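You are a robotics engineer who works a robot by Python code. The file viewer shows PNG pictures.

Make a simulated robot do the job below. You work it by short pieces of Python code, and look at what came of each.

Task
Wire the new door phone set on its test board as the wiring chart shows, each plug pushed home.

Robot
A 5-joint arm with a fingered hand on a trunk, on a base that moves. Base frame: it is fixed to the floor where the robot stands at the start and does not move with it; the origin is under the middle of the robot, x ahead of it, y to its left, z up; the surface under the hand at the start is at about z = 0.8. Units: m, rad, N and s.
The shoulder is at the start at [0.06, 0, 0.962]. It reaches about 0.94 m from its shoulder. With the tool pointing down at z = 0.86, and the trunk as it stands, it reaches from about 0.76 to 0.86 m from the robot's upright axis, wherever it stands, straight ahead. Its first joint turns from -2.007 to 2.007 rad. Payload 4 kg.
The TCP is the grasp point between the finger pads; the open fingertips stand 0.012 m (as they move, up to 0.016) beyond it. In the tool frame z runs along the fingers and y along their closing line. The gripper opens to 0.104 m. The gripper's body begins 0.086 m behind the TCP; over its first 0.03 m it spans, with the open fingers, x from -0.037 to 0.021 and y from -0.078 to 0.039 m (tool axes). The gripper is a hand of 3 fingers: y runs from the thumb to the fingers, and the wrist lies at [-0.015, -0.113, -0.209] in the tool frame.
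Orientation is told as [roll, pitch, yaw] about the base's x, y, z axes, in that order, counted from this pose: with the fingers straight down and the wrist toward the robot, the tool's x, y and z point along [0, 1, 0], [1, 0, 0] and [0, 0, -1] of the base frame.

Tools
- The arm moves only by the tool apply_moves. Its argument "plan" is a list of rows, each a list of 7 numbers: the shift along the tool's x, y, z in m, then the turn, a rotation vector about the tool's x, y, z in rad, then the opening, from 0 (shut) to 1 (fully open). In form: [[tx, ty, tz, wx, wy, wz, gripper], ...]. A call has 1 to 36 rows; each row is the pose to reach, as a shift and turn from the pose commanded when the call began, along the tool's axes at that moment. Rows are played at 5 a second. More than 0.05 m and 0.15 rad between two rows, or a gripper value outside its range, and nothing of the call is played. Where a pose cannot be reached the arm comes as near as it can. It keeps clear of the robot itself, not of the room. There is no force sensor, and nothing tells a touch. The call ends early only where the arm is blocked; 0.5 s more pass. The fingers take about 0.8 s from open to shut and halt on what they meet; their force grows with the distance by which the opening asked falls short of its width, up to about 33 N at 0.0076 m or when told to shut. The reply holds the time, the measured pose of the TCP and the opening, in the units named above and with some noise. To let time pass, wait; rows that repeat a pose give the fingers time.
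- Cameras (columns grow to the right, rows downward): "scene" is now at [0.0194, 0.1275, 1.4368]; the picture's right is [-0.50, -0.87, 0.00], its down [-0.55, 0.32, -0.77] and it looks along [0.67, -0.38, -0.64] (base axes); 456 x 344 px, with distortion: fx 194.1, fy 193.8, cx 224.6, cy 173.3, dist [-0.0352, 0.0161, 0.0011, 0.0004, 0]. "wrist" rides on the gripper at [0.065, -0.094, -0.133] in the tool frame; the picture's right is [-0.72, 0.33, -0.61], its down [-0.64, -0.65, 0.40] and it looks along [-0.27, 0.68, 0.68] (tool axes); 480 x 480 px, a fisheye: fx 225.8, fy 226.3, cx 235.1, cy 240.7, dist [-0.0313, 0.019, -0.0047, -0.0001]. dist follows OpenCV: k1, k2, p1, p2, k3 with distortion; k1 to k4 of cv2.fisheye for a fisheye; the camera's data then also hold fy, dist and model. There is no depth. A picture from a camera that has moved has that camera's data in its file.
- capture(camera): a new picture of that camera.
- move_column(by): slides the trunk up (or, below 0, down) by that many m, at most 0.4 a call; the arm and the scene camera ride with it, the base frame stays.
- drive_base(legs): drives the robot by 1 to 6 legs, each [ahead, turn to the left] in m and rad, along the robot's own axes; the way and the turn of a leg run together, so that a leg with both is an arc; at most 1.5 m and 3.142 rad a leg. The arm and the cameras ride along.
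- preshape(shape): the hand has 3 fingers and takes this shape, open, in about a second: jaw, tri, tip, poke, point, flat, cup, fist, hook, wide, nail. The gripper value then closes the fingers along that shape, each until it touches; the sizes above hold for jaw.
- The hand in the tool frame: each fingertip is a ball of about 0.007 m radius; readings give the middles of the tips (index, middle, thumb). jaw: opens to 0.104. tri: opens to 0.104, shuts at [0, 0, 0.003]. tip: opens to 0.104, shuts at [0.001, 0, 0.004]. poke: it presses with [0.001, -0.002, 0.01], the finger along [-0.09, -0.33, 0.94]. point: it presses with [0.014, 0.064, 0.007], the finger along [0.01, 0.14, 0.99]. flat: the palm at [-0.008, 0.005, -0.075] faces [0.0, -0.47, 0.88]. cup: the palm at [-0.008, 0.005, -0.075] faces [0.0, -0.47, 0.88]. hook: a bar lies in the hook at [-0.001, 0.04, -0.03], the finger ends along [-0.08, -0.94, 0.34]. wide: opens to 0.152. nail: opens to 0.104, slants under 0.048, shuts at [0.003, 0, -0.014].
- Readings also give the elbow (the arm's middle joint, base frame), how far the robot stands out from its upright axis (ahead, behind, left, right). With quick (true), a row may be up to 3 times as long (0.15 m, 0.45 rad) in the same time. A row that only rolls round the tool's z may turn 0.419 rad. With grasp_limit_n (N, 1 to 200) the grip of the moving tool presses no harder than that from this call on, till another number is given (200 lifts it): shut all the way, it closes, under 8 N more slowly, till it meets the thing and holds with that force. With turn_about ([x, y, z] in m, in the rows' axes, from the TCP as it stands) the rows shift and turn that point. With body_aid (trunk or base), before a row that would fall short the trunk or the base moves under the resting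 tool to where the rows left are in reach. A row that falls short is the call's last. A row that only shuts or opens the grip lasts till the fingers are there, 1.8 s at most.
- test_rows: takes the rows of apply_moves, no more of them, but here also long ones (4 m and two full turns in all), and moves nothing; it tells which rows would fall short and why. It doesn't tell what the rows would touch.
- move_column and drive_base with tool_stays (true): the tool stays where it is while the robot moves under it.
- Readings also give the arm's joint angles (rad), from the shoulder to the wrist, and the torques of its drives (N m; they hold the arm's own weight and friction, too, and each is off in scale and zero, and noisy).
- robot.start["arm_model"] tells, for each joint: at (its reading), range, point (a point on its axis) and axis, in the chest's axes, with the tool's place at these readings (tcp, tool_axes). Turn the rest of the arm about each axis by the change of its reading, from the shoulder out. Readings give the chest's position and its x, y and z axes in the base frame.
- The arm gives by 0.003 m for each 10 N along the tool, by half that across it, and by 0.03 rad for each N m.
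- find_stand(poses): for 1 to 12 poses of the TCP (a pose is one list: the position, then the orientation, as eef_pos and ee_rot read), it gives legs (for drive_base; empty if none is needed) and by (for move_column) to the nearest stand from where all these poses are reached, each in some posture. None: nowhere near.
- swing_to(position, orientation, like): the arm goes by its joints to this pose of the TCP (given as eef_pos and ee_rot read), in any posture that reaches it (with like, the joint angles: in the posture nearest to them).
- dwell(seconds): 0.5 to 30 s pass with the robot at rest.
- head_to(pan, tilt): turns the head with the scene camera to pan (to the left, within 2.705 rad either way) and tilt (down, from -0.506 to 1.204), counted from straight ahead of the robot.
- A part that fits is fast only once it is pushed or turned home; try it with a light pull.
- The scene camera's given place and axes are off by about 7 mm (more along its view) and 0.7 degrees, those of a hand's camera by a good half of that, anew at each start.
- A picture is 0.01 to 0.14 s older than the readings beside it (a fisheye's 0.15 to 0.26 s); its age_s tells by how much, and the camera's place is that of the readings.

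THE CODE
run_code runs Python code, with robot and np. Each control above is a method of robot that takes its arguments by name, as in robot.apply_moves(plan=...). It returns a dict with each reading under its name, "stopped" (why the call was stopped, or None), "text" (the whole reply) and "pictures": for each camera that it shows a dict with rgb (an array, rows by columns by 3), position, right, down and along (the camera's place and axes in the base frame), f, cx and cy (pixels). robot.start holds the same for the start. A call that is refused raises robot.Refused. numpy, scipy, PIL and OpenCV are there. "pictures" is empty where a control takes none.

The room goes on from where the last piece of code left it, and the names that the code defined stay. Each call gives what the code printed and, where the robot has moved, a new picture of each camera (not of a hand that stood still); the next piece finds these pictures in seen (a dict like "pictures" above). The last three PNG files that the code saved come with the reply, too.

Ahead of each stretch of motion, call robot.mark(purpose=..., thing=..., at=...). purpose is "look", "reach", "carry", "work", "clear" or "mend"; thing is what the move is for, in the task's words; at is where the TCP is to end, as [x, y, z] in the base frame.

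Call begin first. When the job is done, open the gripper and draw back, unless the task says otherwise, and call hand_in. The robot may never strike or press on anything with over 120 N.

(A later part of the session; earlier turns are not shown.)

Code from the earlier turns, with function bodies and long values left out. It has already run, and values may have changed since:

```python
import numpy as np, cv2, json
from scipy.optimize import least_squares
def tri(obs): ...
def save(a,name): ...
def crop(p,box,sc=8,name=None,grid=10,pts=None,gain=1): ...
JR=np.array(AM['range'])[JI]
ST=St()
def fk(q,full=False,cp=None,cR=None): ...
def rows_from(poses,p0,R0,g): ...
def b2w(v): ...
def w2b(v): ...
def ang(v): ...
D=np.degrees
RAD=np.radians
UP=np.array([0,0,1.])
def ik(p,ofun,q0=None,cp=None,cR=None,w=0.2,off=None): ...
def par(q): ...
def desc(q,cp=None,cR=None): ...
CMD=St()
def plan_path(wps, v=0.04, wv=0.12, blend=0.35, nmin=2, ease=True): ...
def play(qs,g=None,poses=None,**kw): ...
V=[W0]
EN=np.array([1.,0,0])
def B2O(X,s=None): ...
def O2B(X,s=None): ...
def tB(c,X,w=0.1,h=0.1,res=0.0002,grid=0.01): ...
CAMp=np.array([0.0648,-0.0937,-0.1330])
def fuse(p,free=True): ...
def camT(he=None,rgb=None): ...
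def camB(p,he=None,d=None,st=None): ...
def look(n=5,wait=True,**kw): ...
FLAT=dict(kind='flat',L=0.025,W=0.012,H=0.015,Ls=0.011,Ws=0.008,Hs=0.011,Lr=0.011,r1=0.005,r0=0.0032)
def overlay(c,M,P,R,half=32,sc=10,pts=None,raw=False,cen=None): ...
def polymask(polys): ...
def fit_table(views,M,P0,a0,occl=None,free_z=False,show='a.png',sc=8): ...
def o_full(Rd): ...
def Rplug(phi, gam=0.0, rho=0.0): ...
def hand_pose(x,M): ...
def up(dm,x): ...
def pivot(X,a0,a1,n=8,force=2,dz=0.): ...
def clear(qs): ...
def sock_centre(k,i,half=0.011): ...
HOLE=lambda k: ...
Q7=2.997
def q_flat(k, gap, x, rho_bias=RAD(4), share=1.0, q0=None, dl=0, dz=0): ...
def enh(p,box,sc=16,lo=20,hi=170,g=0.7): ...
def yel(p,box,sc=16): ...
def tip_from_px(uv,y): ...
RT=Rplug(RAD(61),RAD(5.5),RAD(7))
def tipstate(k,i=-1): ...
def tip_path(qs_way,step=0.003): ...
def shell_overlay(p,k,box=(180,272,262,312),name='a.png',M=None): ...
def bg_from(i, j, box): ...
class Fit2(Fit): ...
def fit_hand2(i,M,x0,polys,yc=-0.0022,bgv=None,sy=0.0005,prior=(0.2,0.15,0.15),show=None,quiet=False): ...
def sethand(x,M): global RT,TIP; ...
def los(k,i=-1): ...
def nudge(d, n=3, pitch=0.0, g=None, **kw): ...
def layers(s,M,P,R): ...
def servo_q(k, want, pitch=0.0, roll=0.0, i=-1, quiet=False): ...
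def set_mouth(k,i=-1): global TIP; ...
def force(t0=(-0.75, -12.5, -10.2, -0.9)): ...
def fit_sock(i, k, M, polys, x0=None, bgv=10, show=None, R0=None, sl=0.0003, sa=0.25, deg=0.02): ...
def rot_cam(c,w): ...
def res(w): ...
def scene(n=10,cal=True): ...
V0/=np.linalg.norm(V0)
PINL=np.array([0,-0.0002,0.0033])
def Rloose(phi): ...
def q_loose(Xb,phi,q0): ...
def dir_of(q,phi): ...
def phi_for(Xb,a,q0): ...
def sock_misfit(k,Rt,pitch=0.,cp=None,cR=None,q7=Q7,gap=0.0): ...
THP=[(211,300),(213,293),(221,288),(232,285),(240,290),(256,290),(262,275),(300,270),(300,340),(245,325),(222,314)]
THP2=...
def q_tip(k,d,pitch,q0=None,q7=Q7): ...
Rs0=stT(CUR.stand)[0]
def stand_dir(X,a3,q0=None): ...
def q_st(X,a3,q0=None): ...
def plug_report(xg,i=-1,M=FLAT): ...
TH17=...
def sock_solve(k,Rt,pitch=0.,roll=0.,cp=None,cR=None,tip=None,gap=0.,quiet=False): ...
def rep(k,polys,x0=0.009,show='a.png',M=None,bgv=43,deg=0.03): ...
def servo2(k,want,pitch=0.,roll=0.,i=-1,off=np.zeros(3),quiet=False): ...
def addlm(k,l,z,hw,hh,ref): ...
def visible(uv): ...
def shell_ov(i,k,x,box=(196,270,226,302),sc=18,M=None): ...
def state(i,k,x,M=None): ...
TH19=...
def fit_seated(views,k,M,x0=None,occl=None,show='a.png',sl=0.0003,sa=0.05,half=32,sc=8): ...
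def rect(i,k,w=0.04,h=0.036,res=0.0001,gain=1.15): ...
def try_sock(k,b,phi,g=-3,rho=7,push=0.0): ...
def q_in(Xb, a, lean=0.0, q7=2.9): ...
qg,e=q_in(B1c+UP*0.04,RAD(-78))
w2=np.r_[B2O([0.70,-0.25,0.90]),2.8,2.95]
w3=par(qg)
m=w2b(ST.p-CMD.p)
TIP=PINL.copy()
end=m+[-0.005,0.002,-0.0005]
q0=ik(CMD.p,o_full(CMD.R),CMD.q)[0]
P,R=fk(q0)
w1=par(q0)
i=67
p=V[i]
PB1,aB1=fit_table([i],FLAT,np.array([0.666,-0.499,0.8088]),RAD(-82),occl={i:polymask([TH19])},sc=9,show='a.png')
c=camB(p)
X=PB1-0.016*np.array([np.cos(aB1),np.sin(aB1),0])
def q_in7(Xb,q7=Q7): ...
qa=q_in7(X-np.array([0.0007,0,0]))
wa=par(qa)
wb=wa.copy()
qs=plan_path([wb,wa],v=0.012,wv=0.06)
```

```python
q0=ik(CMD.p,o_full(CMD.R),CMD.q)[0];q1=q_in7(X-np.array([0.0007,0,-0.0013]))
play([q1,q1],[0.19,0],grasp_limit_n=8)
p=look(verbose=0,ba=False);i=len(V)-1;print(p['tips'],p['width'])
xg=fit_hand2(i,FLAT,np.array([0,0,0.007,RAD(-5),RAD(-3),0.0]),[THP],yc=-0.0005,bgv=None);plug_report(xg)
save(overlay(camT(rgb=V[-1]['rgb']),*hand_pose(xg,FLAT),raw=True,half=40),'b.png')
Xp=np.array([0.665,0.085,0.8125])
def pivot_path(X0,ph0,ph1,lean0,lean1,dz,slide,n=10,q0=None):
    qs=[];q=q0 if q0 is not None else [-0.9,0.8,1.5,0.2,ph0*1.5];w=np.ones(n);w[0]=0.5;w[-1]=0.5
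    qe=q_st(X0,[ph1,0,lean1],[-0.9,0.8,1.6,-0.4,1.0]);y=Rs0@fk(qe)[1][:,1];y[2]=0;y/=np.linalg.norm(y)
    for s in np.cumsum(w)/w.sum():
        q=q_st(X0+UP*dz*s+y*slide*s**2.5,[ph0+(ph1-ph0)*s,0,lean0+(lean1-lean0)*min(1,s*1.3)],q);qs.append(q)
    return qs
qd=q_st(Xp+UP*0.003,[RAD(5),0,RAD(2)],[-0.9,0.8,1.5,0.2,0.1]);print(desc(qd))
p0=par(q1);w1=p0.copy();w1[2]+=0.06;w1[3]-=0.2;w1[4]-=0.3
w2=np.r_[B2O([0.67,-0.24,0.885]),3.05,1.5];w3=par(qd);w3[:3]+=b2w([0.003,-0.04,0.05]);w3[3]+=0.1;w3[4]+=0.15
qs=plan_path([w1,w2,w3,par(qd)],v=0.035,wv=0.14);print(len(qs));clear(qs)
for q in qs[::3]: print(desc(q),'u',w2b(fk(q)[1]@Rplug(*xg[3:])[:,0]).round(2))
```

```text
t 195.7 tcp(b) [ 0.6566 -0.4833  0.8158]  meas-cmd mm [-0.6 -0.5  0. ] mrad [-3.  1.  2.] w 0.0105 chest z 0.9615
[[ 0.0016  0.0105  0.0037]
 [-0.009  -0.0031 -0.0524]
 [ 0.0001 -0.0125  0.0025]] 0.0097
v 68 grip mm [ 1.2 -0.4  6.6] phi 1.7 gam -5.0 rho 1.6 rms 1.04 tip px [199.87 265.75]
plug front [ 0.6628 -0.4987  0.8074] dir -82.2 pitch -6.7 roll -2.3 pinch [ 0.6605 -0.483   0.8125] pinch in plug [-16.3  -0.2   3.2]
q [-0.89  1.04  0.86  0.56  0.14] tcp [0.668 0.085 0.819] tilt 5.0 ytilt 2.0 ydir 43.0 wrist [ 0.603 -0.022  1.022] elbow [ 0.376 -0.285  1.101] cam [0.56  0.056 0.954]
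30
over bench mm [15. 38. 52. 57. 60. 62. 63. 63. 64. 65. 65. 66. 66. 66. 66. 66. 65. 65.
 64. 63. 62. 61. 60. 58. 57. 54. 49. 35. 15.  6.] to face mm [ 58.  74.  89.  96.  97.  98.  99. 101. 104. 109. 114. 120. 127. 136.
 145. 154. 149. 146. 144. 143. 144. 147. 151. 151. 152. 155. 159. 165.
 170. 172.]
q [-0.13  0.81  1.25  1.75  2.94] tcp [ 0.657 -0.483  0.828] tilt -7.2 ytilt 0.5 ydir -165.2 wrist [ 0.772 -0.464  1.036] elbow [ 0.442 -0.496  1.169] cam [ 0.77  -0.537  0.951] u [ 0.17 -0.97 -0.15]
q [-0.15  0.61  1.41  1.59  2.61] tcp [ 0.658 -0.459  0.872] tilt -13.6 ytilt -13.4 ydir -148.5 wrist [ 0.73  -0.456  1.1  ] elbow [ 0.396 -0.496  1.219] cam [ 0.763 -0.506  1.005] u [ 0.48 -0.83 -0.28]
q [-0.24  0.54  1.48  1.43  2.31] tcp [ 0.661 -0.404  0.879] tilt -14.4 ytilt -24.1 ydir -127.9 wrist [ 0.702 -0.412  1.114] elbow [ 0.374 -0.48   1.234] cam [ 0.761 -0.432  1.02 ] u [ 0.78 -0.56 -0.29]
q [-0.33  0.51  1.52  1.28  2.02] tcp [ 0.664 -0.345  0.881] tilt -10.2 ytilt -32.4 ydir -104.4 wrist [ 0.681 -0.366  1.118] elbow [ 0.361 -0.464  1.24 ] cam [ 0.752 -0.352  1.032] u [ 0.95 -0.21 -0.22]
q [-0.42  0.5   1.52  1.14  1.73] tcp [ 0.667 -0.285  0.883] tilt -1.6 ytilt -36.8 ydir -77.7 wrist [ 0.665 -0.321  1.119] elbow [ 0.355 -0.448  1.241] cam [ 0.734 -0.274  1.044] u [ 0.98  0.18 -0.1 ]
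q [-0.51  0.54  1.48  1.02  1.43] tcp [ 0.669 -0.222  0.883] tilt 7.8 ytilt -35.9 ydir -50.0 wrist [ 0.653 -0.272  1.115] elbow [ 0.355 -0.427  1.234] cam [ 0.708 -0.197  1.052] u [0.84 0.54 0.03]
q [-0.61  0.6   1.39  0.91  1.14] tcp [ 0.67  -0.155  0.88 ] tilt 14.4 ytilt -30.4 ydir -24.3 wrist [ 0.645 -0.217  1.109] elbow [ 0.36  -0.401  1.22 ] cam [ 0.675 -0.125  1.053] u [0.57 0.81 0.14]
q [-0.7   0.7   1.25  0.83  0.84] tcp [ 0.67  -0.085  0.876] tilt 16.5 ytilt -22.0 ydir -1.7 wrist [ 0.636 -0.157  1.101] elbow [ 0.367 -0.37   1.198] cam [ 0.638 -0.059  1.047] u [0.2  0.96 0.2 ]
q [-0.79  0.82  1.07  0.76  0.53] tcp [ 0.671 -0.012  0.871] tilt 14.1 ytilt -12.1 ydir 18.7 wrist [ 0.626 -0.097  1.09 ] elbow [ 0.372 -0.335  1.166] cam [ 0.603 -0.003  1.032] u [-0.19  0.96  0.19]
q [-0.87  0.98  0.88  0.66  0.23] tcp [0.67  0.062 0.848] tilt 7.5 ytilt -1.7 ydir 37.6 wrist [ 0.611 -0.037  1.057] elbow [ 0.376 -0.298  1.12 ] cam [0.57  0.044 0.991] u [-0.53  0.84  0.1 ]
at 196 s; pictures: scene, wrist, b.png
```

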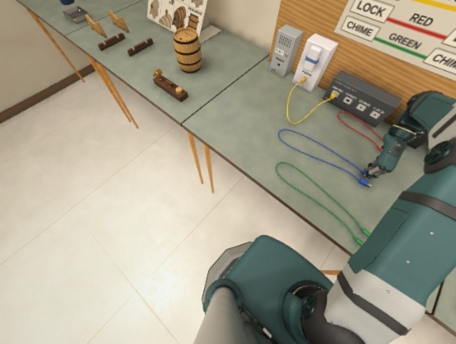

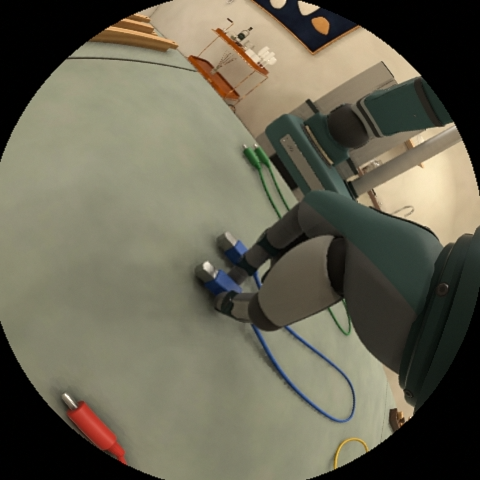

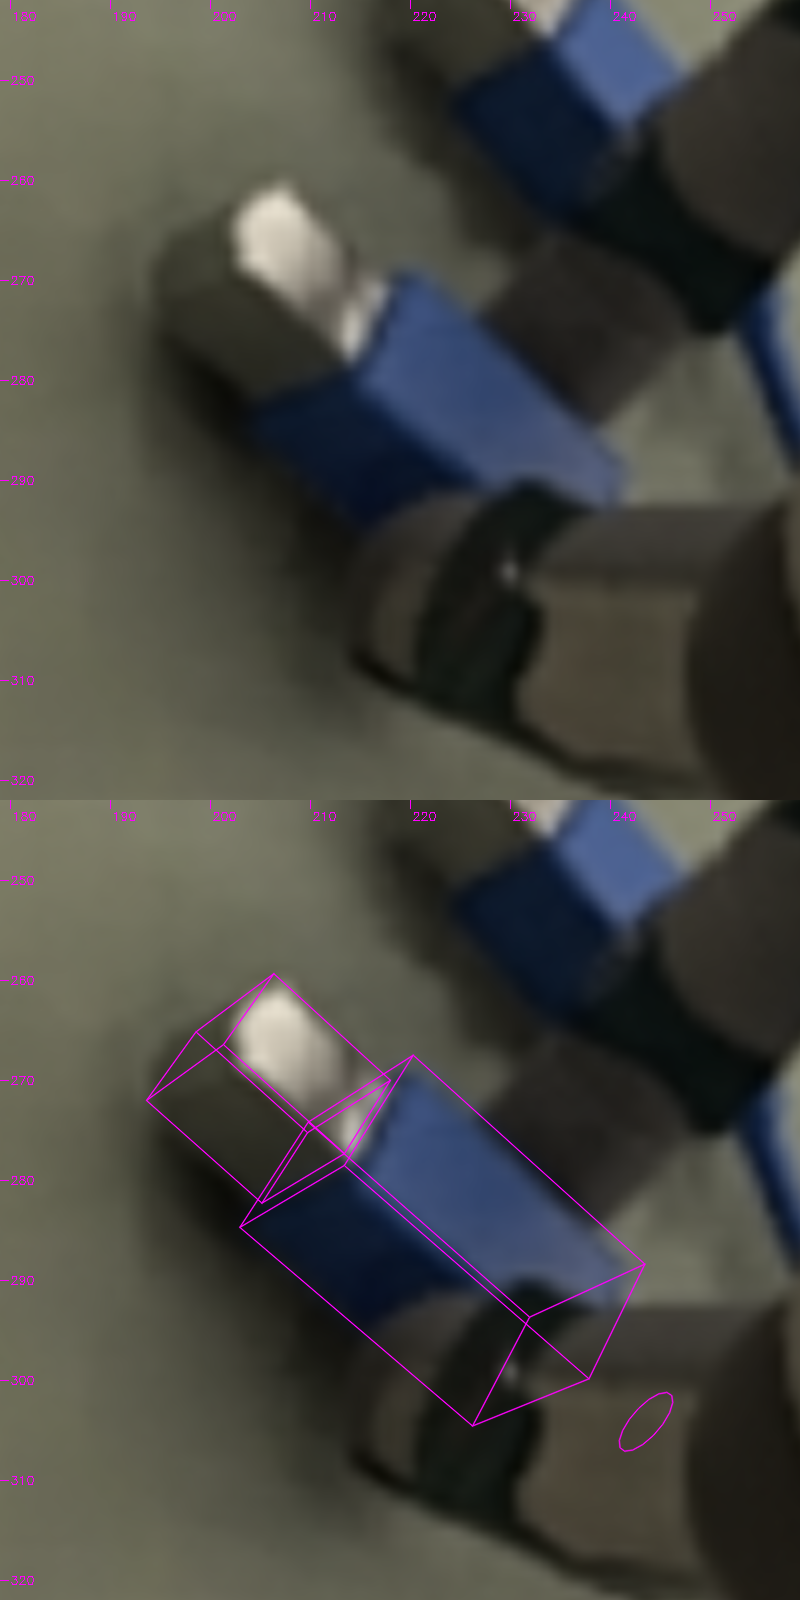

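```python
robot.mark(purpose='carry',thing='blue plug toward the STREET unit',at=list(fk(qd)[0]))
play(qs)
p=look(verbose=1,free=False);i=len(V)-1;print(p['tips'],p['width'])
xg=fit_hand2(i,FLAT,xg,[THP],yc=-0.0005,bgv=None);plug_report(xg)
save(overlay(camT(rgb=V[-1]['rgb']),*hand_pose(xg,FLAT),raw=True,half=40),'b.png')
save(tB(scene(),np.array([0.68,-0.15,0.805]),0.8,0.5,0.0007,0.05),'a.png')
```

```text
t 202.7 tcp(b) [0.6703 0.0835 0.8183]  meas-cmd mm [ 2.2 -1.5 -0.5] mrad [ 1.  0. -1.] w 0.0097 chest z 0.9615
he [-2.4 -0.9  3.  -0.7  3.4  2.1  2.   1.2  2.9 -0.6] +- [0.3 0.3 0.6 0.8 0.8 0.9] planes [0.8881 0.9463] [0.7 0.8] sock z 0.8503 stand 1 [ 0.5  0.2 11.6]
 v 69 1 rms 0.00 d [ 0.1 -0.4  0.7 -0.7 -1.3 -0.7]
[[ 0.0016  0.0105  0.0037]
 [-0.0089 -0.002  -0.0589]
 [ 0.0019 -0.0125  0.0038]] 0.0097
v 69 grip mm [ 2.3 -0.3  7.2] phi 0.0 gam -5.5 rho -0.6 rms 0.59 tip px [199.14 264.49]
plug front [0.6548 0.0968 0.8131] dir 128.3 pitch 5.2 roll -2.2 pinch [0.6658 0.0832 0.8154] pinch in plug [-17.3  -0.4   3.9]
at 203 s; pictures: scene, wrist, b.png, a.png
```

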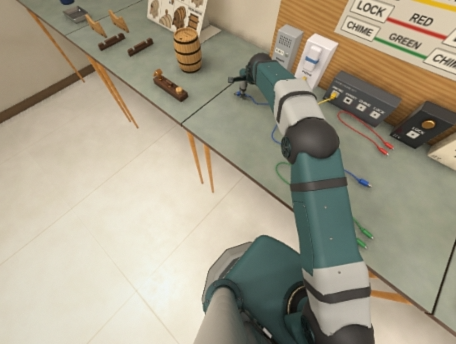

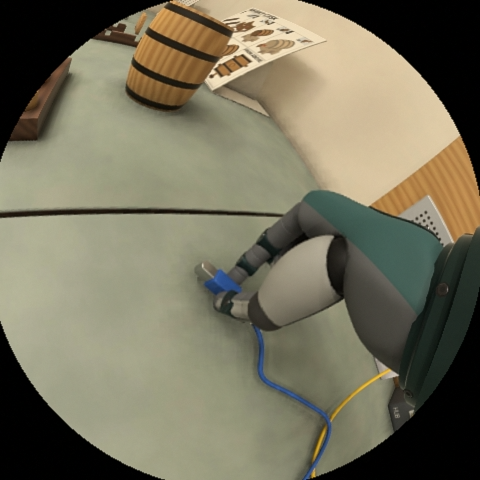

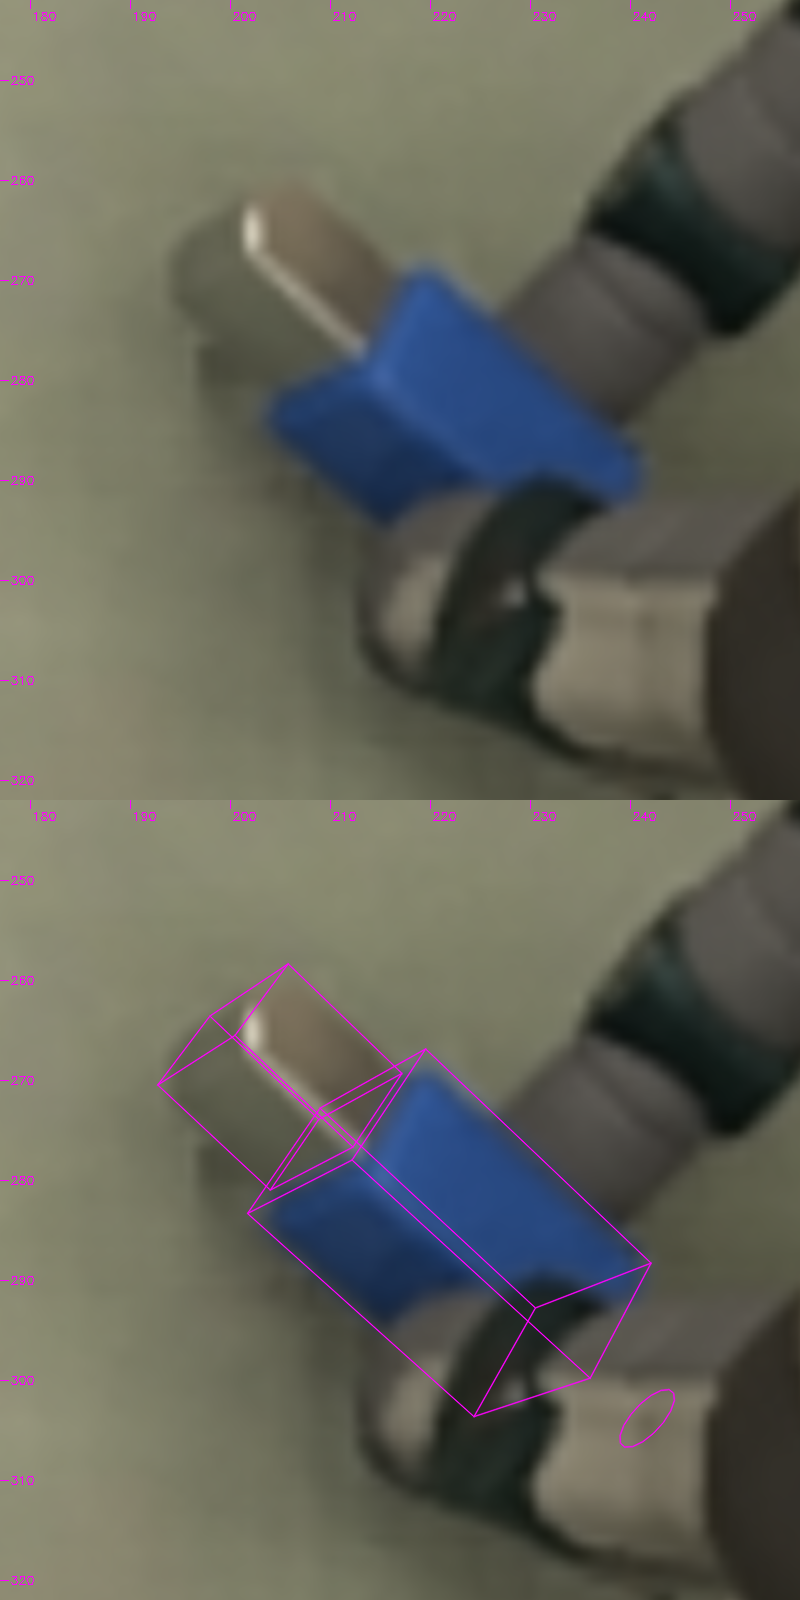

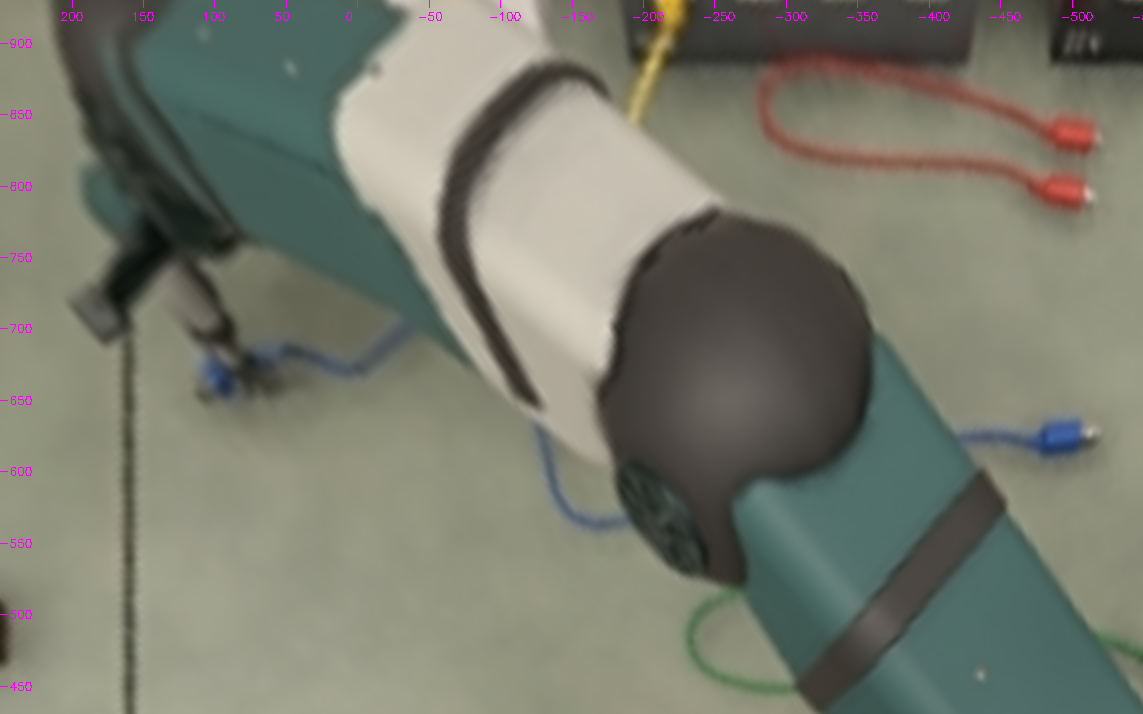

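```python
X0=np.array([0.665,0.085,0.8130])
qs=pivot_path(X0,RAD(5),RAD(44.5),RAD(2),RAD(10),-0.002,0.009,n=10);clear(qs)
print(desc(qs[-1]),D(ang(fk(qs[-1])[1]@Rplug(RAD(44.5),0,RAD(10))[:,0])))
robot.mark(purpose='work',thing='blue plug: turn it in the pinch',at=list(fk(qs[-1])[0]))
q1=q_st(X0,[RAD(5),0,RAD(2)],CMD.q);q0=ik(CMD.p,o_full(CMD.R),CMD.q)[0]
play([(q0+q1)/2,q1])
play([q1]+qs,[0]*(len(qs)+1),grasp_limit_n=1.5)
p=look(verbose=1,free=False);i=len(V)-1;print(p['tips'],p['width'],ST.r['joint torques'])
xg=fit_hand2(i,FLAT,np.array([0,0,0.005,RAD(44),RAD(0),RAD(6)]),[THP2],yc=0.0,bgv=None);plug_report(xg)
save(overlay(camT(rgb=V[-1]['rgb']),*hand_pose(xg,FLAT),raw=True,half=40),'b.png')
```

```text
over bench mm [4. 4. 4. 4. 4. 5. 5. 5. 5. 5.] to face mm [171. 169. 169. 169. 169. 170. 171. 171. 171. 170.]
q [-0.86  0.92  1.38 -0.25  0.89] tcp [0.677 0.084 0.813] tilt 44.5 ytilt 10.0 ydir 8.6 wrist [ 0.566 -0.092  0.93 ] elbow [ 0.37  -0.306  1.137] cam [0.568 0.02  0.935] 98.57337681674649
t 203.9 tcp(b) [0.6697 0.0849 0.8145]  meas-cmd mm [ 1.7 -0.1 -1.8] mrad [ 2.  2. -0.] w 0.0097 chest z 0.9615
t 206.4 tcp(b) [0.676  0.0851 0.8146]  meas-cmd mm [-0.8  0.8  1.2] mrad [-2.  0.  3.] w 0.0100 chest z 0.9615
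he [-2.4 -0.9  2.9 -0.7  3.3  2.1  2.   1.2  2.9 -0.6] +- [0.3 0.3 0.6 0.8 0.8 0.9] planes [0.8881 0.9463] [0.7 0.8] sock z 0.8503 stand 1 [ 0.5  0.2 11.6]
 v 70 6 rms 0.04 d [ 0.  -0.7  0.3  1.3  0.5  1.3]
[[ 0.0016  0.0105  0.0037]
 [-0.0085 -0.0025 -0.0512]
 [ 0.0019 -0.0125  0.0038]] 0.01 [-0.69, -13.46, 0.32, -10.73, 0.06, -0.85, 0.05]
v 70 grip mm [-2.3  0.7  9. ] phi 44.1 gam 2.2 rho 3.1 rms 0.54 tip px [196.79 283.78]
plug front [0.6706 0.1038 0.8063] dir 101.7 pitch -0.1 roll -6.9 pinch [0.6722 0.0865 0.8118] pinch in plug [-17.2   1.3   5.7]
at 207 s; pictures: scene, wrist, b.png
```

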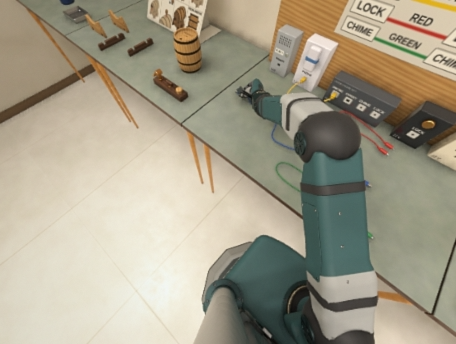

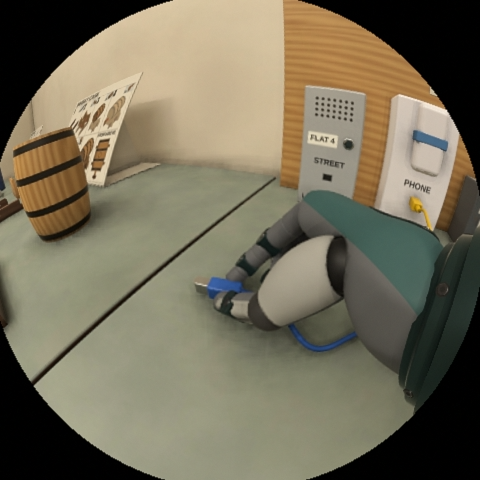

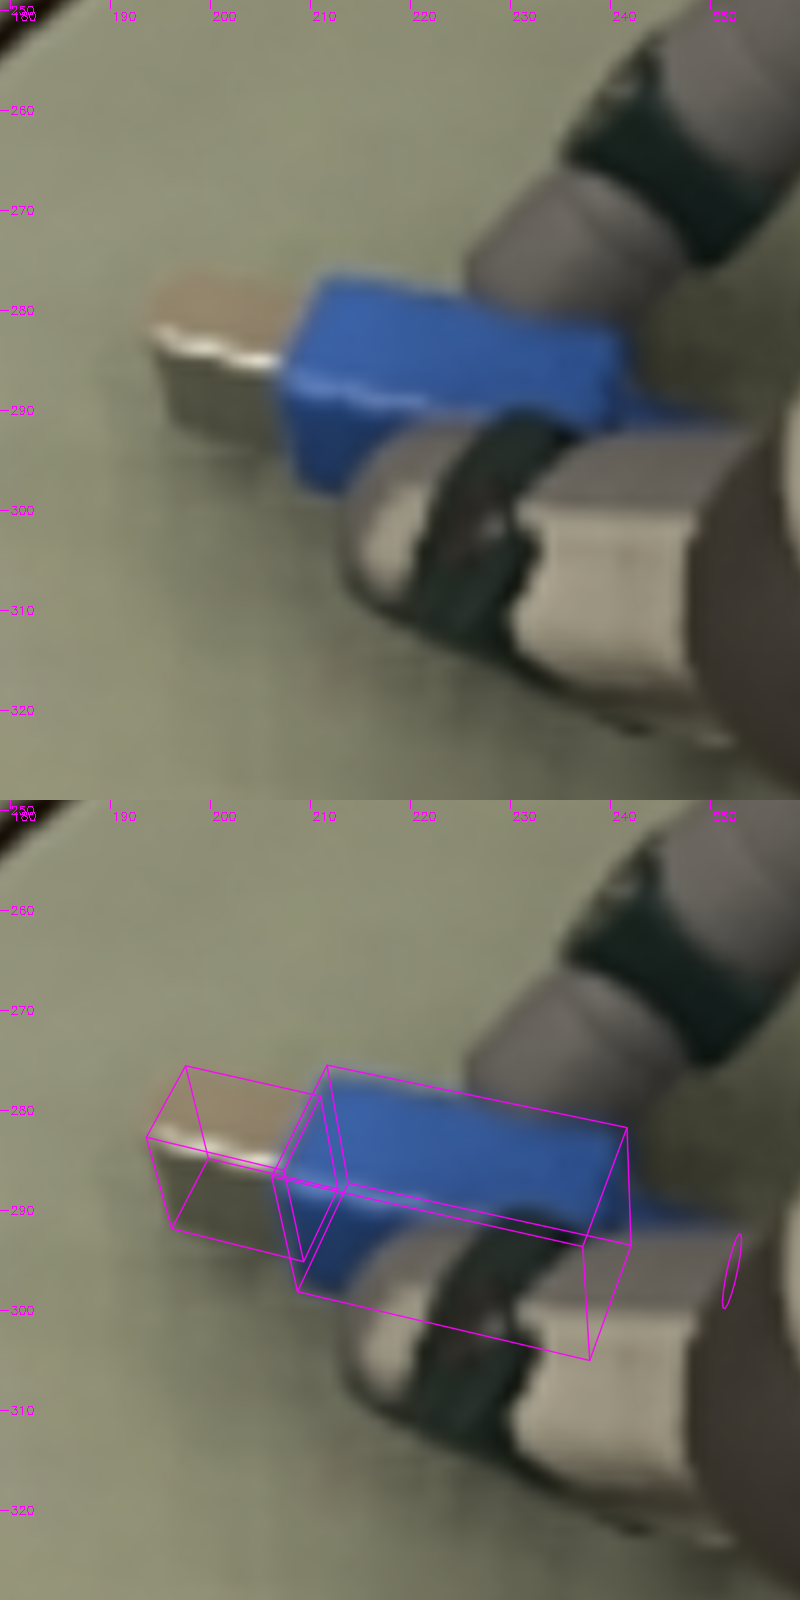

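```python
Xe=O2B(CMD.p+CMD.R@PINL);print(Xe)
q2=q_st(Xe+np.array([0.0012,0.0002,-0.0006]),[RAD(44.5),0,RAD(10)],CMD.q);q0=ik(CMD.p,o_full(CMD.R),CMD.q)[0]
play([(q0+q2)/2,q2],[0.16]*2,grasp_limit_n=12)
p=look(verbose=0,free=False);i=len(V)-1;print(p['tips'],p['width'],ST.r['joint torques'])
xg=fit_hand2(i,FLAT,np.array([-0.001,0,0.007,RAD(44),RAD(0),RAD(8)]),[TH17],yc=0.0,sy=0.002,bgv=None);plug_report(xg)
save(overlay(camT(rgb=V[-1]['rgb']),*hand_pose(xg,FLAT),raw=True,half=40),'b.png')
Pf2,af2=fit_table([i],FLAT,np.array([0.671,0.103,0.8085]),RAD(100),occl={i:polymask([TH17])},free_z=False,sc=12)
```

```text
[0.67387675 0.08647958 0.811     ]
t 208.4 tcp(b) [0.678  0.0861 0.8145]  meas-cmd mm [-0.   1.7  1.7] mrad [-3. -2.  5.] w 0.0144 chest z 0.9616
[[ 0.0013  0.0139  0.0038]
 [-0.0085 -0.0025 -0.0512]
 [ 0.0009 -0.0154  0.0032]] 0.015 [-1.15, -11.89, 0.33, -7.71, 0.07, -0.23, -0.1]
v 71 grip mm [-1.1 -0.7  6.8] phi 45.7 gam 3.4 rho 10.0 rms 0.62 tip px [196.11 284.64]
plug front [0.6702 0.1034 0.8079] dir 102.6 pitch -1.9 roll 0.1 pinch [0.6737 0.0871 0.8117] pinch in plug [-16.8   0.1   3.3]
plug front [0.6695 0.1032 0.8085] dir 104.7 rms 0.52
at 209 s; pictures: scene, wrist, b.png, a.png
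```

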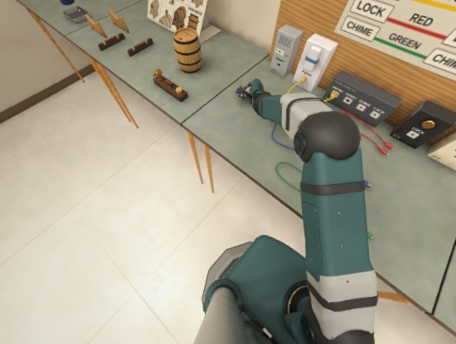

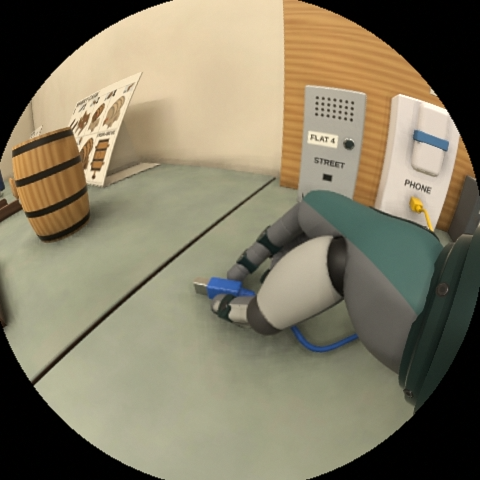

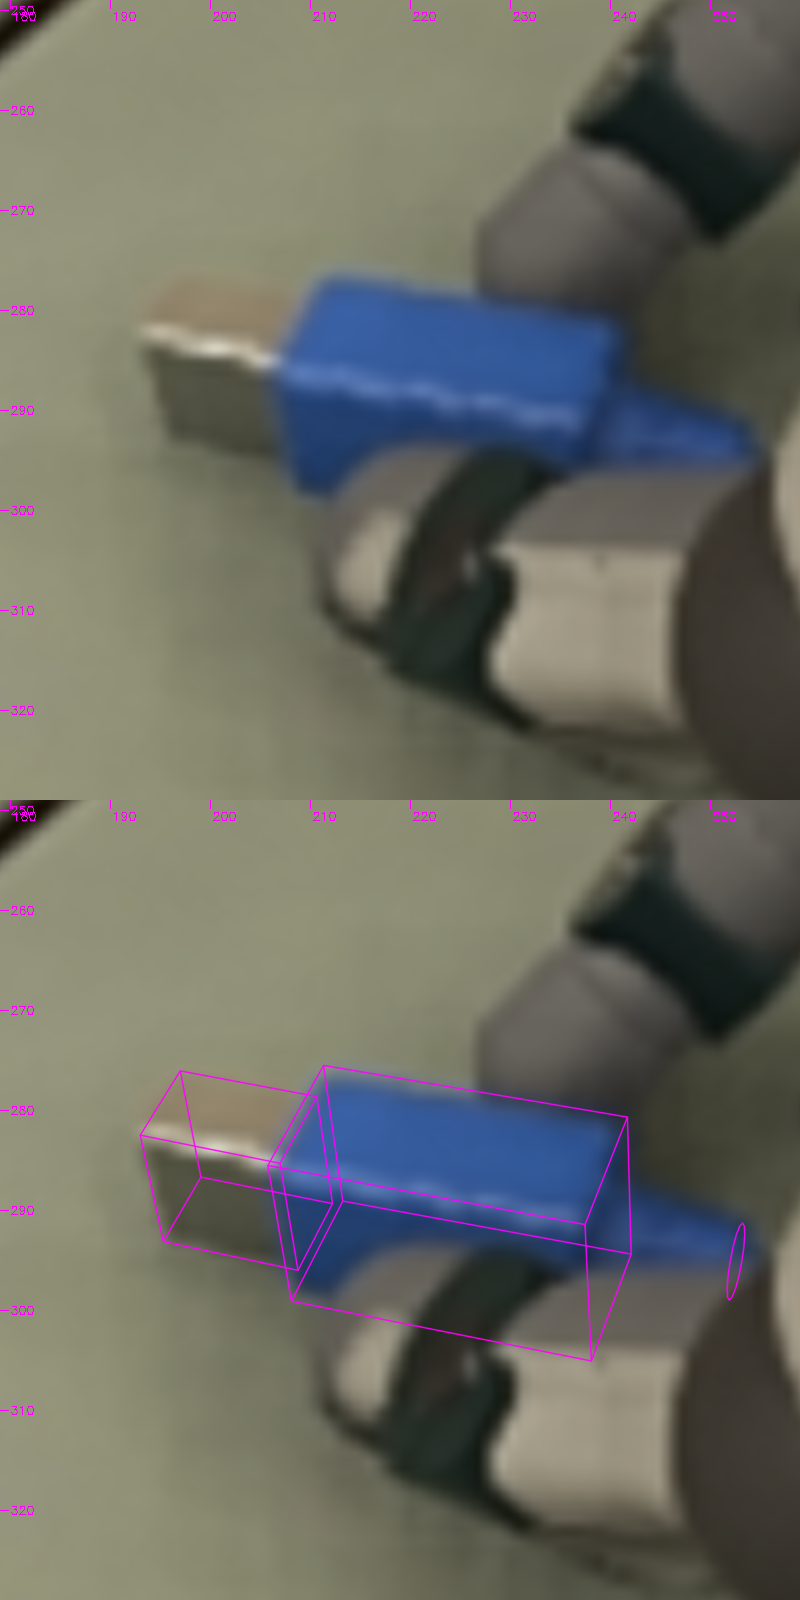

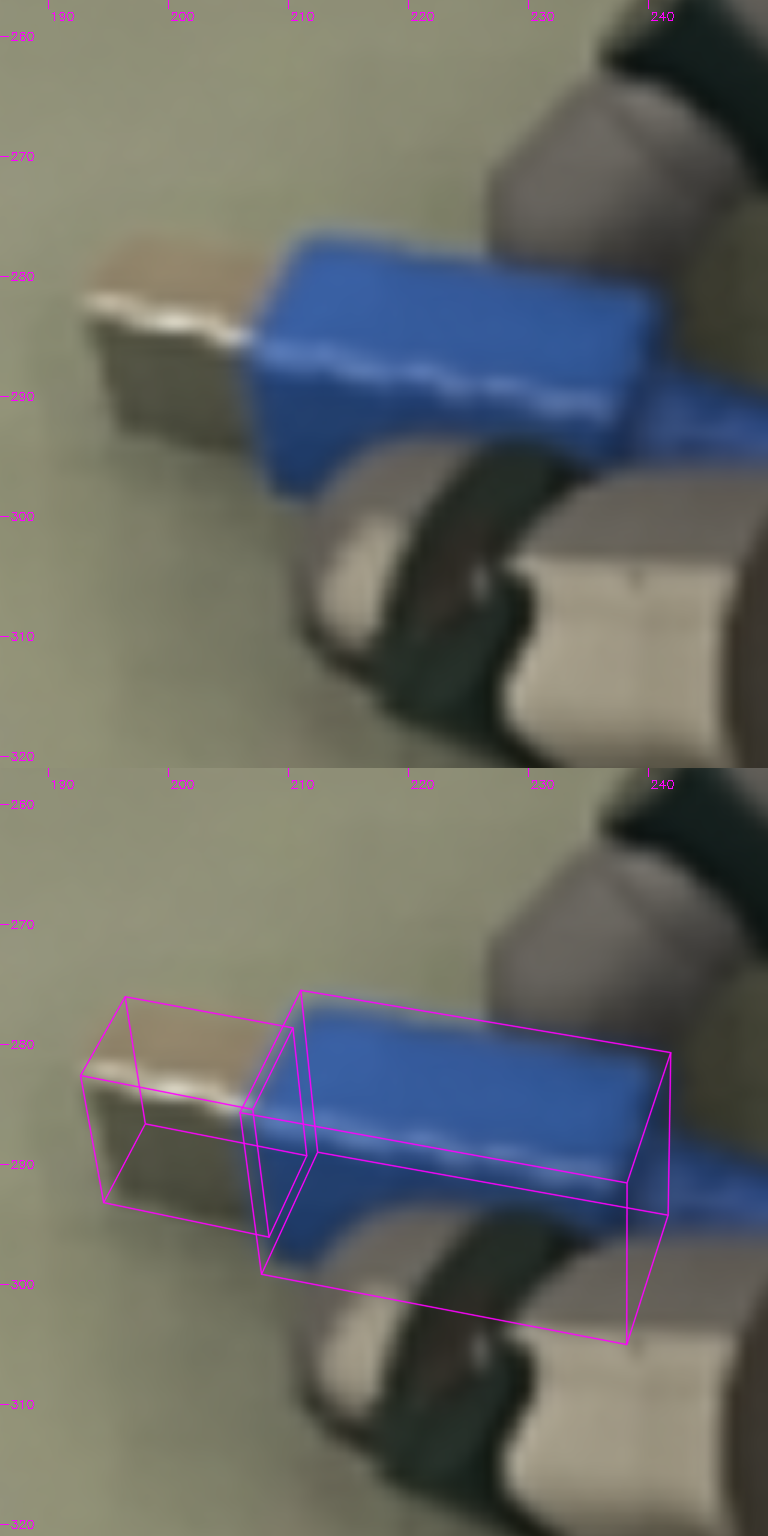

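```python
Xe=O2B(CMD.p+CMD.R@PINL)
q2=q_st(Xe+np.array([-0.0003,0,0.0009]),[RAD(44.5),0,RAD(10)],CMD.q)
play([q2,q2],[0.16,0],grasp_limit_n=12)
p=look(verbose=0,free=False);i=len(V)-1;print(p['tips'],p['width'],ST.r['joint torques'])
xg=fit_hand2(i,FLAT,xg,[THP2],yc=-0.001,bgv=None);plug_report(xg)
save(overlay(camT(rgb=V[-1]['rgb']),*hand_pose(xg,FLAT),raw=True,half=40),'b.png')
sethand(xg,FLAT)
for pt in (0,3,6): q=sock_solve('street',RT,RAD(pt),tip=TIP);print(q.round(2))
```

```text
t 210.2 tcp(b) [0.6775 0.0853 0.8124]  meas-cmd mm [-0.2  0.9 -1.3] mrad [-2. -1.  2.] w 0.0107 chest z 0.9615
[[ 0.0007  0.0102  0.004 ]
 [-0.0082 -0.0029 -0.056 ]
 [ 0.0022 -0.0136  0.0015]] 0.0124 [-0.66, -13.6, 0.61, -9.99, 0.09, -0.82, 0.04]
v 72 grip mm [-1.3 -1.2  7.5] phi 46.1 gam 1.9 rho 6.6 rms 0.54 tip px [196.  284.8]
plug front [0.67   0.1032 0.8065] dir 101.1 pitch -2.1 roll -3.3 pinch [0.6735 0.0865 0.811 ] pinch in plug [-17.2  -0.4   3.9]
q7 3.00 misfit [-3.4 -0.   2.4] over bench 13 e 0.0000
[-0.73  1.35  0.35  0.66  3.  ]
q7 3.00 misfit [-1.  -3.   2.3] over bench 8 e 0.0000
[-0.73  1.26  0.57  0.46  3.  ]
q7 2.97 misfit [ 0.  -6.   3.2] over bench 4 e 0.0000
[-0.73  1.23  0.66  0.35  2.97]
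at 211 s; pictures: scene, wrist, b.png
```

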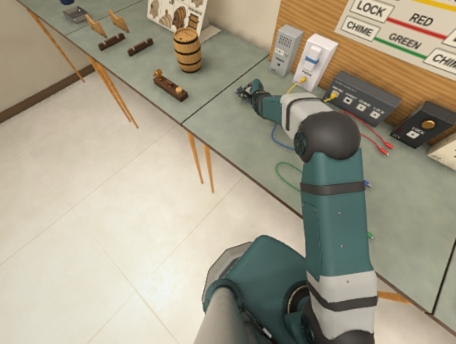

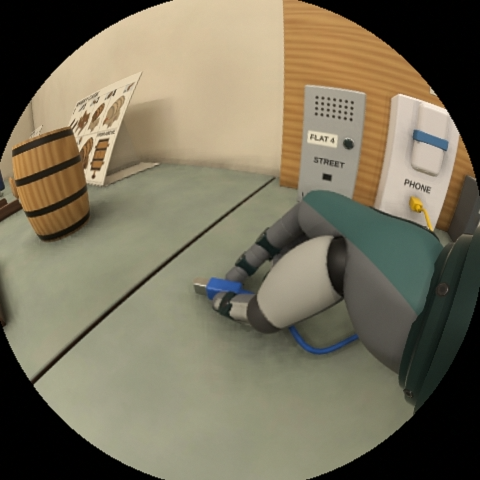

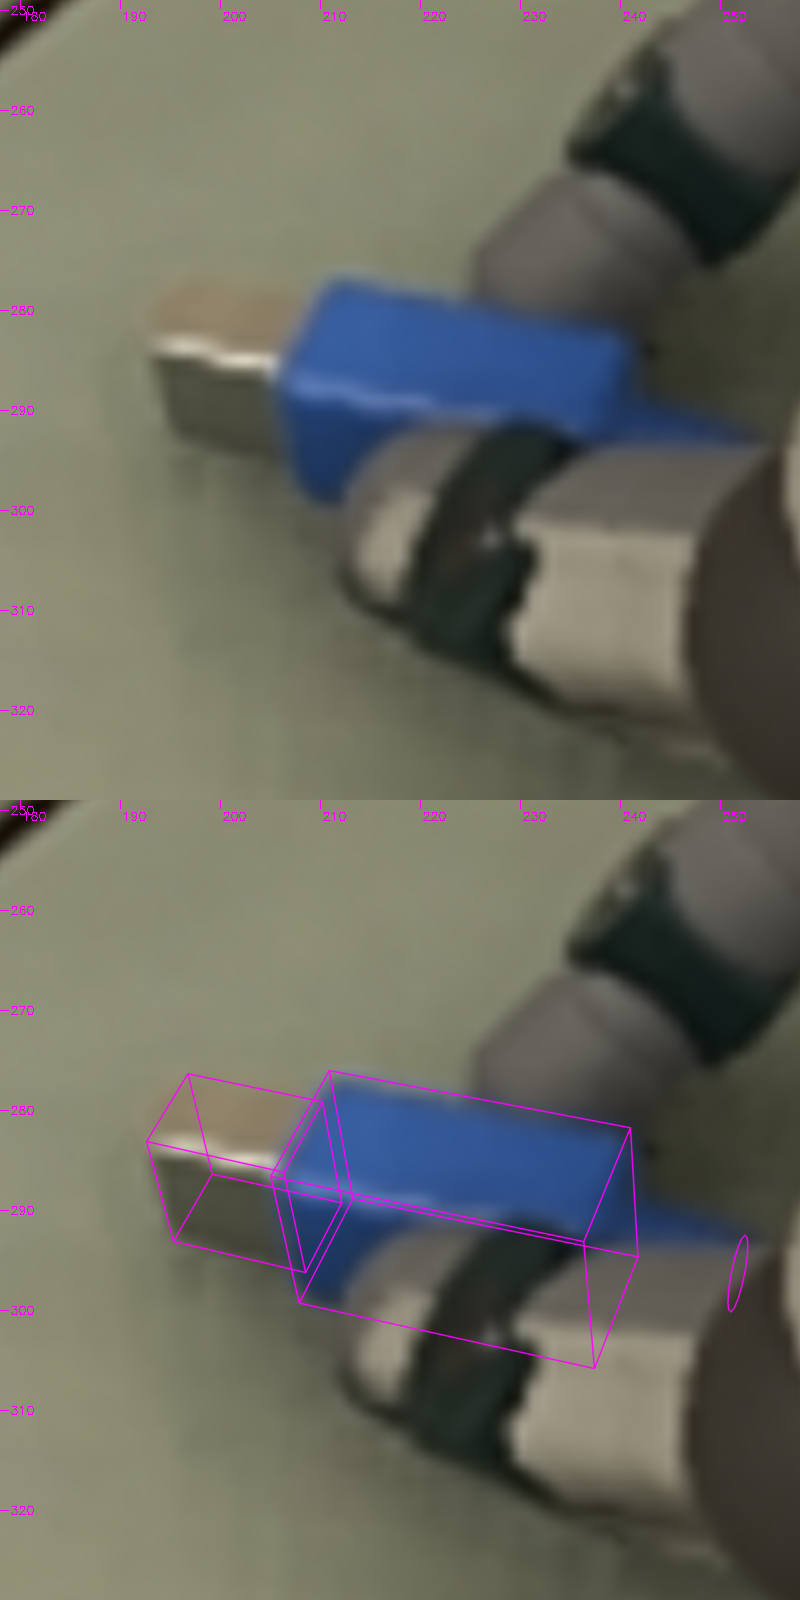

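```python
save(np.hstack([crop(V[43],(250,25,350,135),6),crop(V[47],(70,300,190,410),6)]),'a.png')
qh=sock_solve('street',RT,RAD(3),tip=TIP,gap=-0.011);print(desc(qh));P,R=fk(qh);print('cam',O2B(P+R@CAMp).round(3))
for pt,gap in ((3,-0.011),(3,-0.018),(1,-0.011)):
    X=B2O(HOLE('street')-EN*gap)
    def res(q): P,R=fk(q);return np.r_[P+R@TIP-X,0.2*(q[4]-Q7),0.2*((R@RT[:,0])[2]-np.sin(RAD(pt)))]
    s=least_squares(res,qh,bounds=(JR[:,0],JR[:,1]));print(pt,gap,s.x.round(2),np.abs(s.fun).max().round(4))
    r=robot.test_rows(plan=rows_from([fk(qh),fk(s.x)],CMD.p,CMD.R,[0,0]));print(r['text'][:400])
```

```text
q7 3.00 misfit [-1.  -3.   1.9] over bench 8 e 0.0000
q [-0.72  1.35  0.38  0.55  3.  ] tcp [0.87  0.042 0.849] tilt 54.1 ytilt -82.3 ydir -81.1 wrist [ 0.709 -0.079  0.976] elbow [ 0.434 -0.306  0.998] cam [ 0.819 -0.084  0.96 ]
cam [ 0.819 -0.083  0.959]
3 -0.011 [-0.72  1.35  0.39  0.55  3.  ] 0.0
would fall short: row 1 (row 1: the arm can't take that pose from this posture; short by 0.15 m and 1.658 rad; another posture of the arm reaches the last pose; with body_aid the robot looks for a place from which the rows are in reach)
fingertips at the last pose, as now bent (base frame): [[0.769, 0.416, 0.839], [0.739, 0.364, 0.855], [0.767, 0.417, 0.863]]
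3 -0.018 [-0.72  1.44  0.21  0.62  3.  ] 0.0015
would fall short: row 1 (row 1: the arm can't take that pose from this posture; short by 0.15 m and 1.658 rad; another posture of the arm reaches the last pose; with body_aid the robot looks for a place from which the rows are in reach)
fingertips at the last pose, as now bent (base frame): [[0.774, 0.418, 0.838], [0.744, 0.366, 0.854], [0.772, 0.418, 0.862]]
1 -0.011 [-0.72  1.43  0.21  0.68  3.  ] 0.0017
would fall short: row 1 (row 1: the arm can't take that pose from this posture; short by 0.15 m and 1.658 rad; another posture of the arm reaches the last pose; with body_aid the robot looks for a place from which the rows are in reach)
fingertips at the last pose, as now bent (base frame): [[0.768, 0.414, 0.839], [0.738, 0.363, 0.858], [0.766, 0.415, 0.863]]
at 211 s; pictures: scene, wrist, a.png
```

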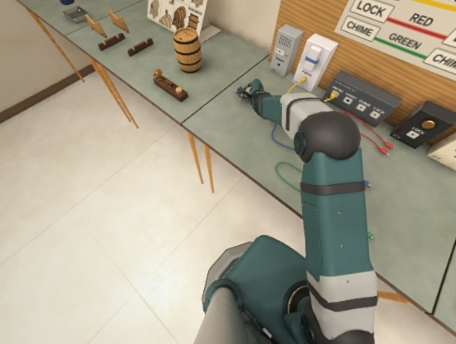

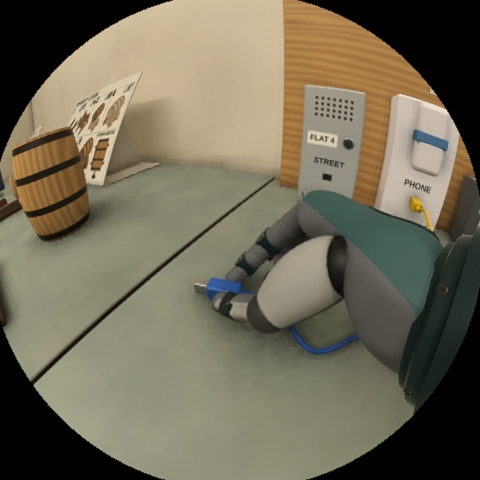

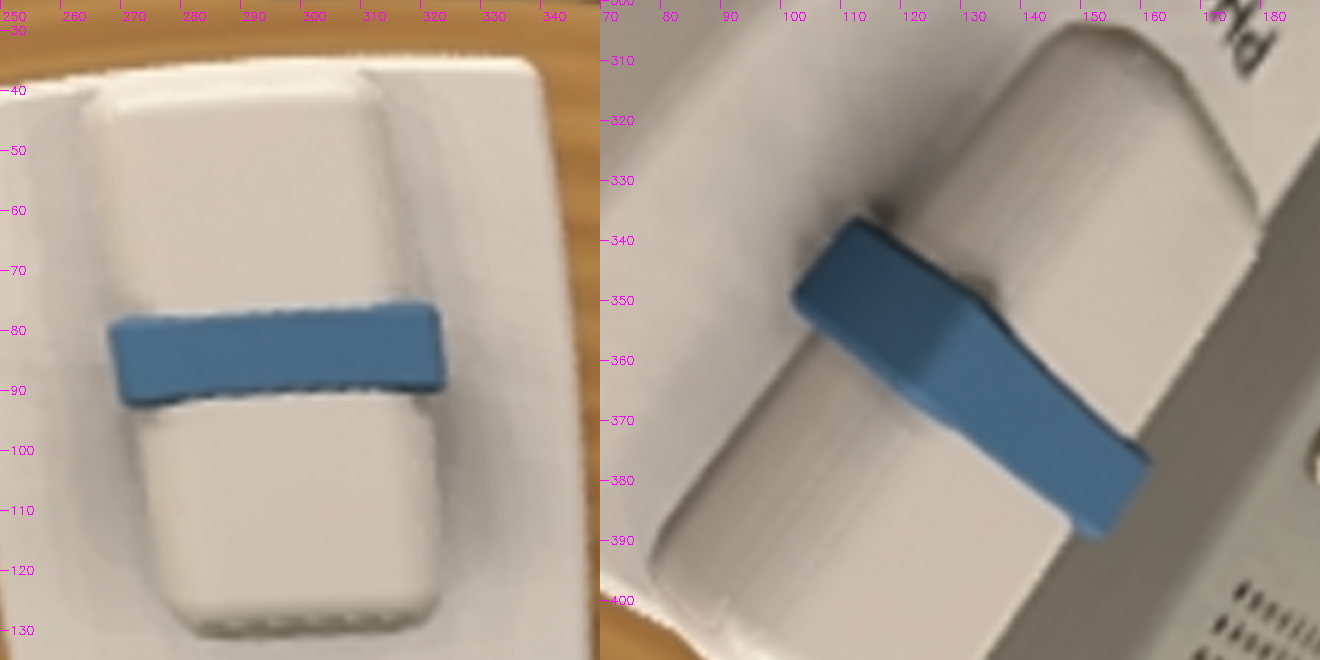

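```python
print(tri([(camB(V[43]),[323,76]),(camB(V[47]),[123,362])]),tri([(camB(V[43]),[268,79]),(camB(V[47]),[153,390])]))
xe=xg.copy();xe[4]=RAD(3.5);xe[3]=RAD(45);sethand(xe,FLAT)
qe=sock_solve('street',RT,RAD(3.5),tip=TIP,gap=0.016);pe=par(qe);pe[2]+=0.003
p0=par(ik(CMD.p,o_full(CMD.R),CMD.q)[0])
w1=p0.copy();w1[2]+=0.042;w1[4]+=0.25;w1[:3]+=b2w([0.015,-0.005,0])
w3=pe.copy();w3[:3]+=b2w([-0.04,0.0,0.02]);w3[4]-=0.25;w3[3]-=0.03
qs=plan_path([w1,w3,pe],v=0.025,wv=0.13);print(len(qs));clear(qs)
ex=[]
for gap in (0.0,-0.006,-0.011,-0.014,-0.017):
    X=B2O(HOLE('street')-EN*gap)
    def res(q): P,R=fk(q);return np.r_[P+R@TIP-X,0.2*(q[4]-Q7),0.2*((R@RT[:,0])[2]-np.sin(RAD(3.5)))]
    s=least_squares(res,qe,bounds=(JR[:,0],JR[:,1]));print(gap,s.x.round(2),np.abs(s.fun).max().round(4));ex.append(s.x)
r=robot.test_rows(plan=rows_from([fk(q) for q in qs+ex],CMD.p,CMD.R,[0]*(len(qs)+len(ex))));print(len(qs),r['text'][:600])
```

```text
(array([ 0.86607122, -0.10725959,  0.94584855]), [array([0.2, 1.1]), array([-0.9,  1.2])]) (array([ 0.86682052, -0.06085789,  0.9471447 ]), [array([-0.1, -0.2]), array([ 0.1, -0.2])])
q7 3.00 misfit [-1.9 -3.5  2.2] over bench 9 e 0.0000
19
over bench mm [16. 35. 42. 46. 47. 45. 43. 40. 38. 37. 34. 31. 30. 29. 29. 28. 22. 16.
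 12.] to face mm [167. 161. 154. 146. 137. 129. 123. 117. 113. 110. 107. 102.  98.  93.
  85.  75.  60.  46.  40.]
0.0 [-0.73  1.29  0.5   0.53  3.  ] 0.0
-0.006 [-0.73  1.34  0.39  0.59  3.  ] 0.0
-0.011 [-0.72  1.43  0.21  0.66  3.  ] 0.0006
-0.014 [-0.72  1.44  0.21  0.65  3.  ] 0.0018
-0.017 [-0.72  1.44  0.21  0.64  3.  ] 0.0029
19 every row is in reach
fingertips at the last pose, as now bent (base frame): [[0.772, 0.416, 0.838], [0.742, 0.365, 0.855], [0.771, 0.417, 0.862]]
at 211 s; pictures: scene, wrist
```

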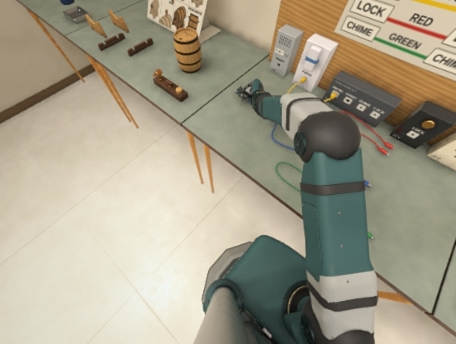

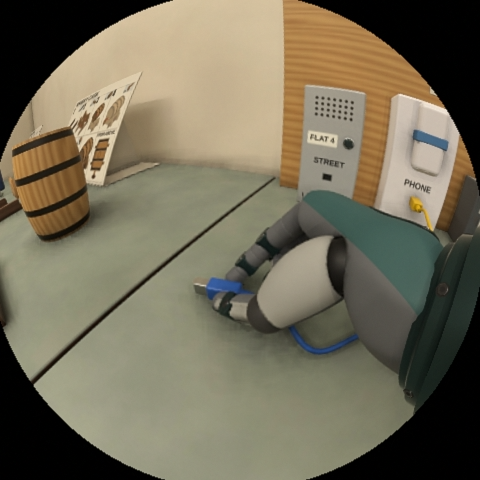

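```python
robot.mark(purpose='carry',thing='blue plug to the STREET unit',at=list(pe[:3]))
play(qs)
p=look(n=8,verbose=1,free=False);print(p['tips'],ST.r['joint torques'],list(p['obs']))
i=len(V)-1
xg=fit_hand2(i,FLAT,xe,[THP2],yc=-0.001,bgv=43);state(i,'street',xg)
save(shell_ov(i,'street',xg,(170,264,250,302),sc=16),'a.png');print(sock_centre('street',i),HOLE('street'))
```

```text
t 215.0 tcp(b) [0.8407 0.0421 0.8485]  meas-cmd mm [-2.6  0.2 -3.4] mrad [ 2.  1. -1.] w 0.0093 chest z 0.9615
he [-2.3 -0.9  2.7 -0.7  3.5  2.   2.4  1.3  2.9 -0.8] +- [0.3 0.3 0.6 0.7 0.8 0.9] planes [0.8881 0.9463] [0.7 0.8] sock z 0.8504 stand 1 [ 0.6  0.2 11.6]
 v 73 7 rms 0.08 d [ 1.2 -0.3  0.3  1.8  0.6  2.4]
[[ 0.0013  0.01    0.0045]
 [-0.0075 -0.0026 -0.0587]
 [ 0.002  -0.0143  0.0029]] [-0.36, -15.97, 0.66, -11.99, 0.07, -0.9, -0.04] ['street', 'tSTREET', 'flat', 'grille', 'tPHONE', 'line2', 'tNE']
v 73 grip mm [-1.5 -0.8  8.2] phi 43.4 gam 4.5 rho 4.6 rms 0.57 tip px [195.08 285.07]
tip-hole mm (n,l,z) [-17.08  -0.48   0.64] misfit [-3.7 -4.8  0.7] hole px [177.87 279.57] tip px [195.08 285.07]
   off the line of sight (l,z) mm [ 24.89 -20.24] los [ 1.    1.49 -1.22]
(array([0.8881381 , 0.05127898, 0.85048619]), np.float64(12.780159609383606), np.float64(8.960930578800804)) [0.8881381  0.05117087 0.85081967]
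at 216 s; pictures: scene, wrist, a.png
```

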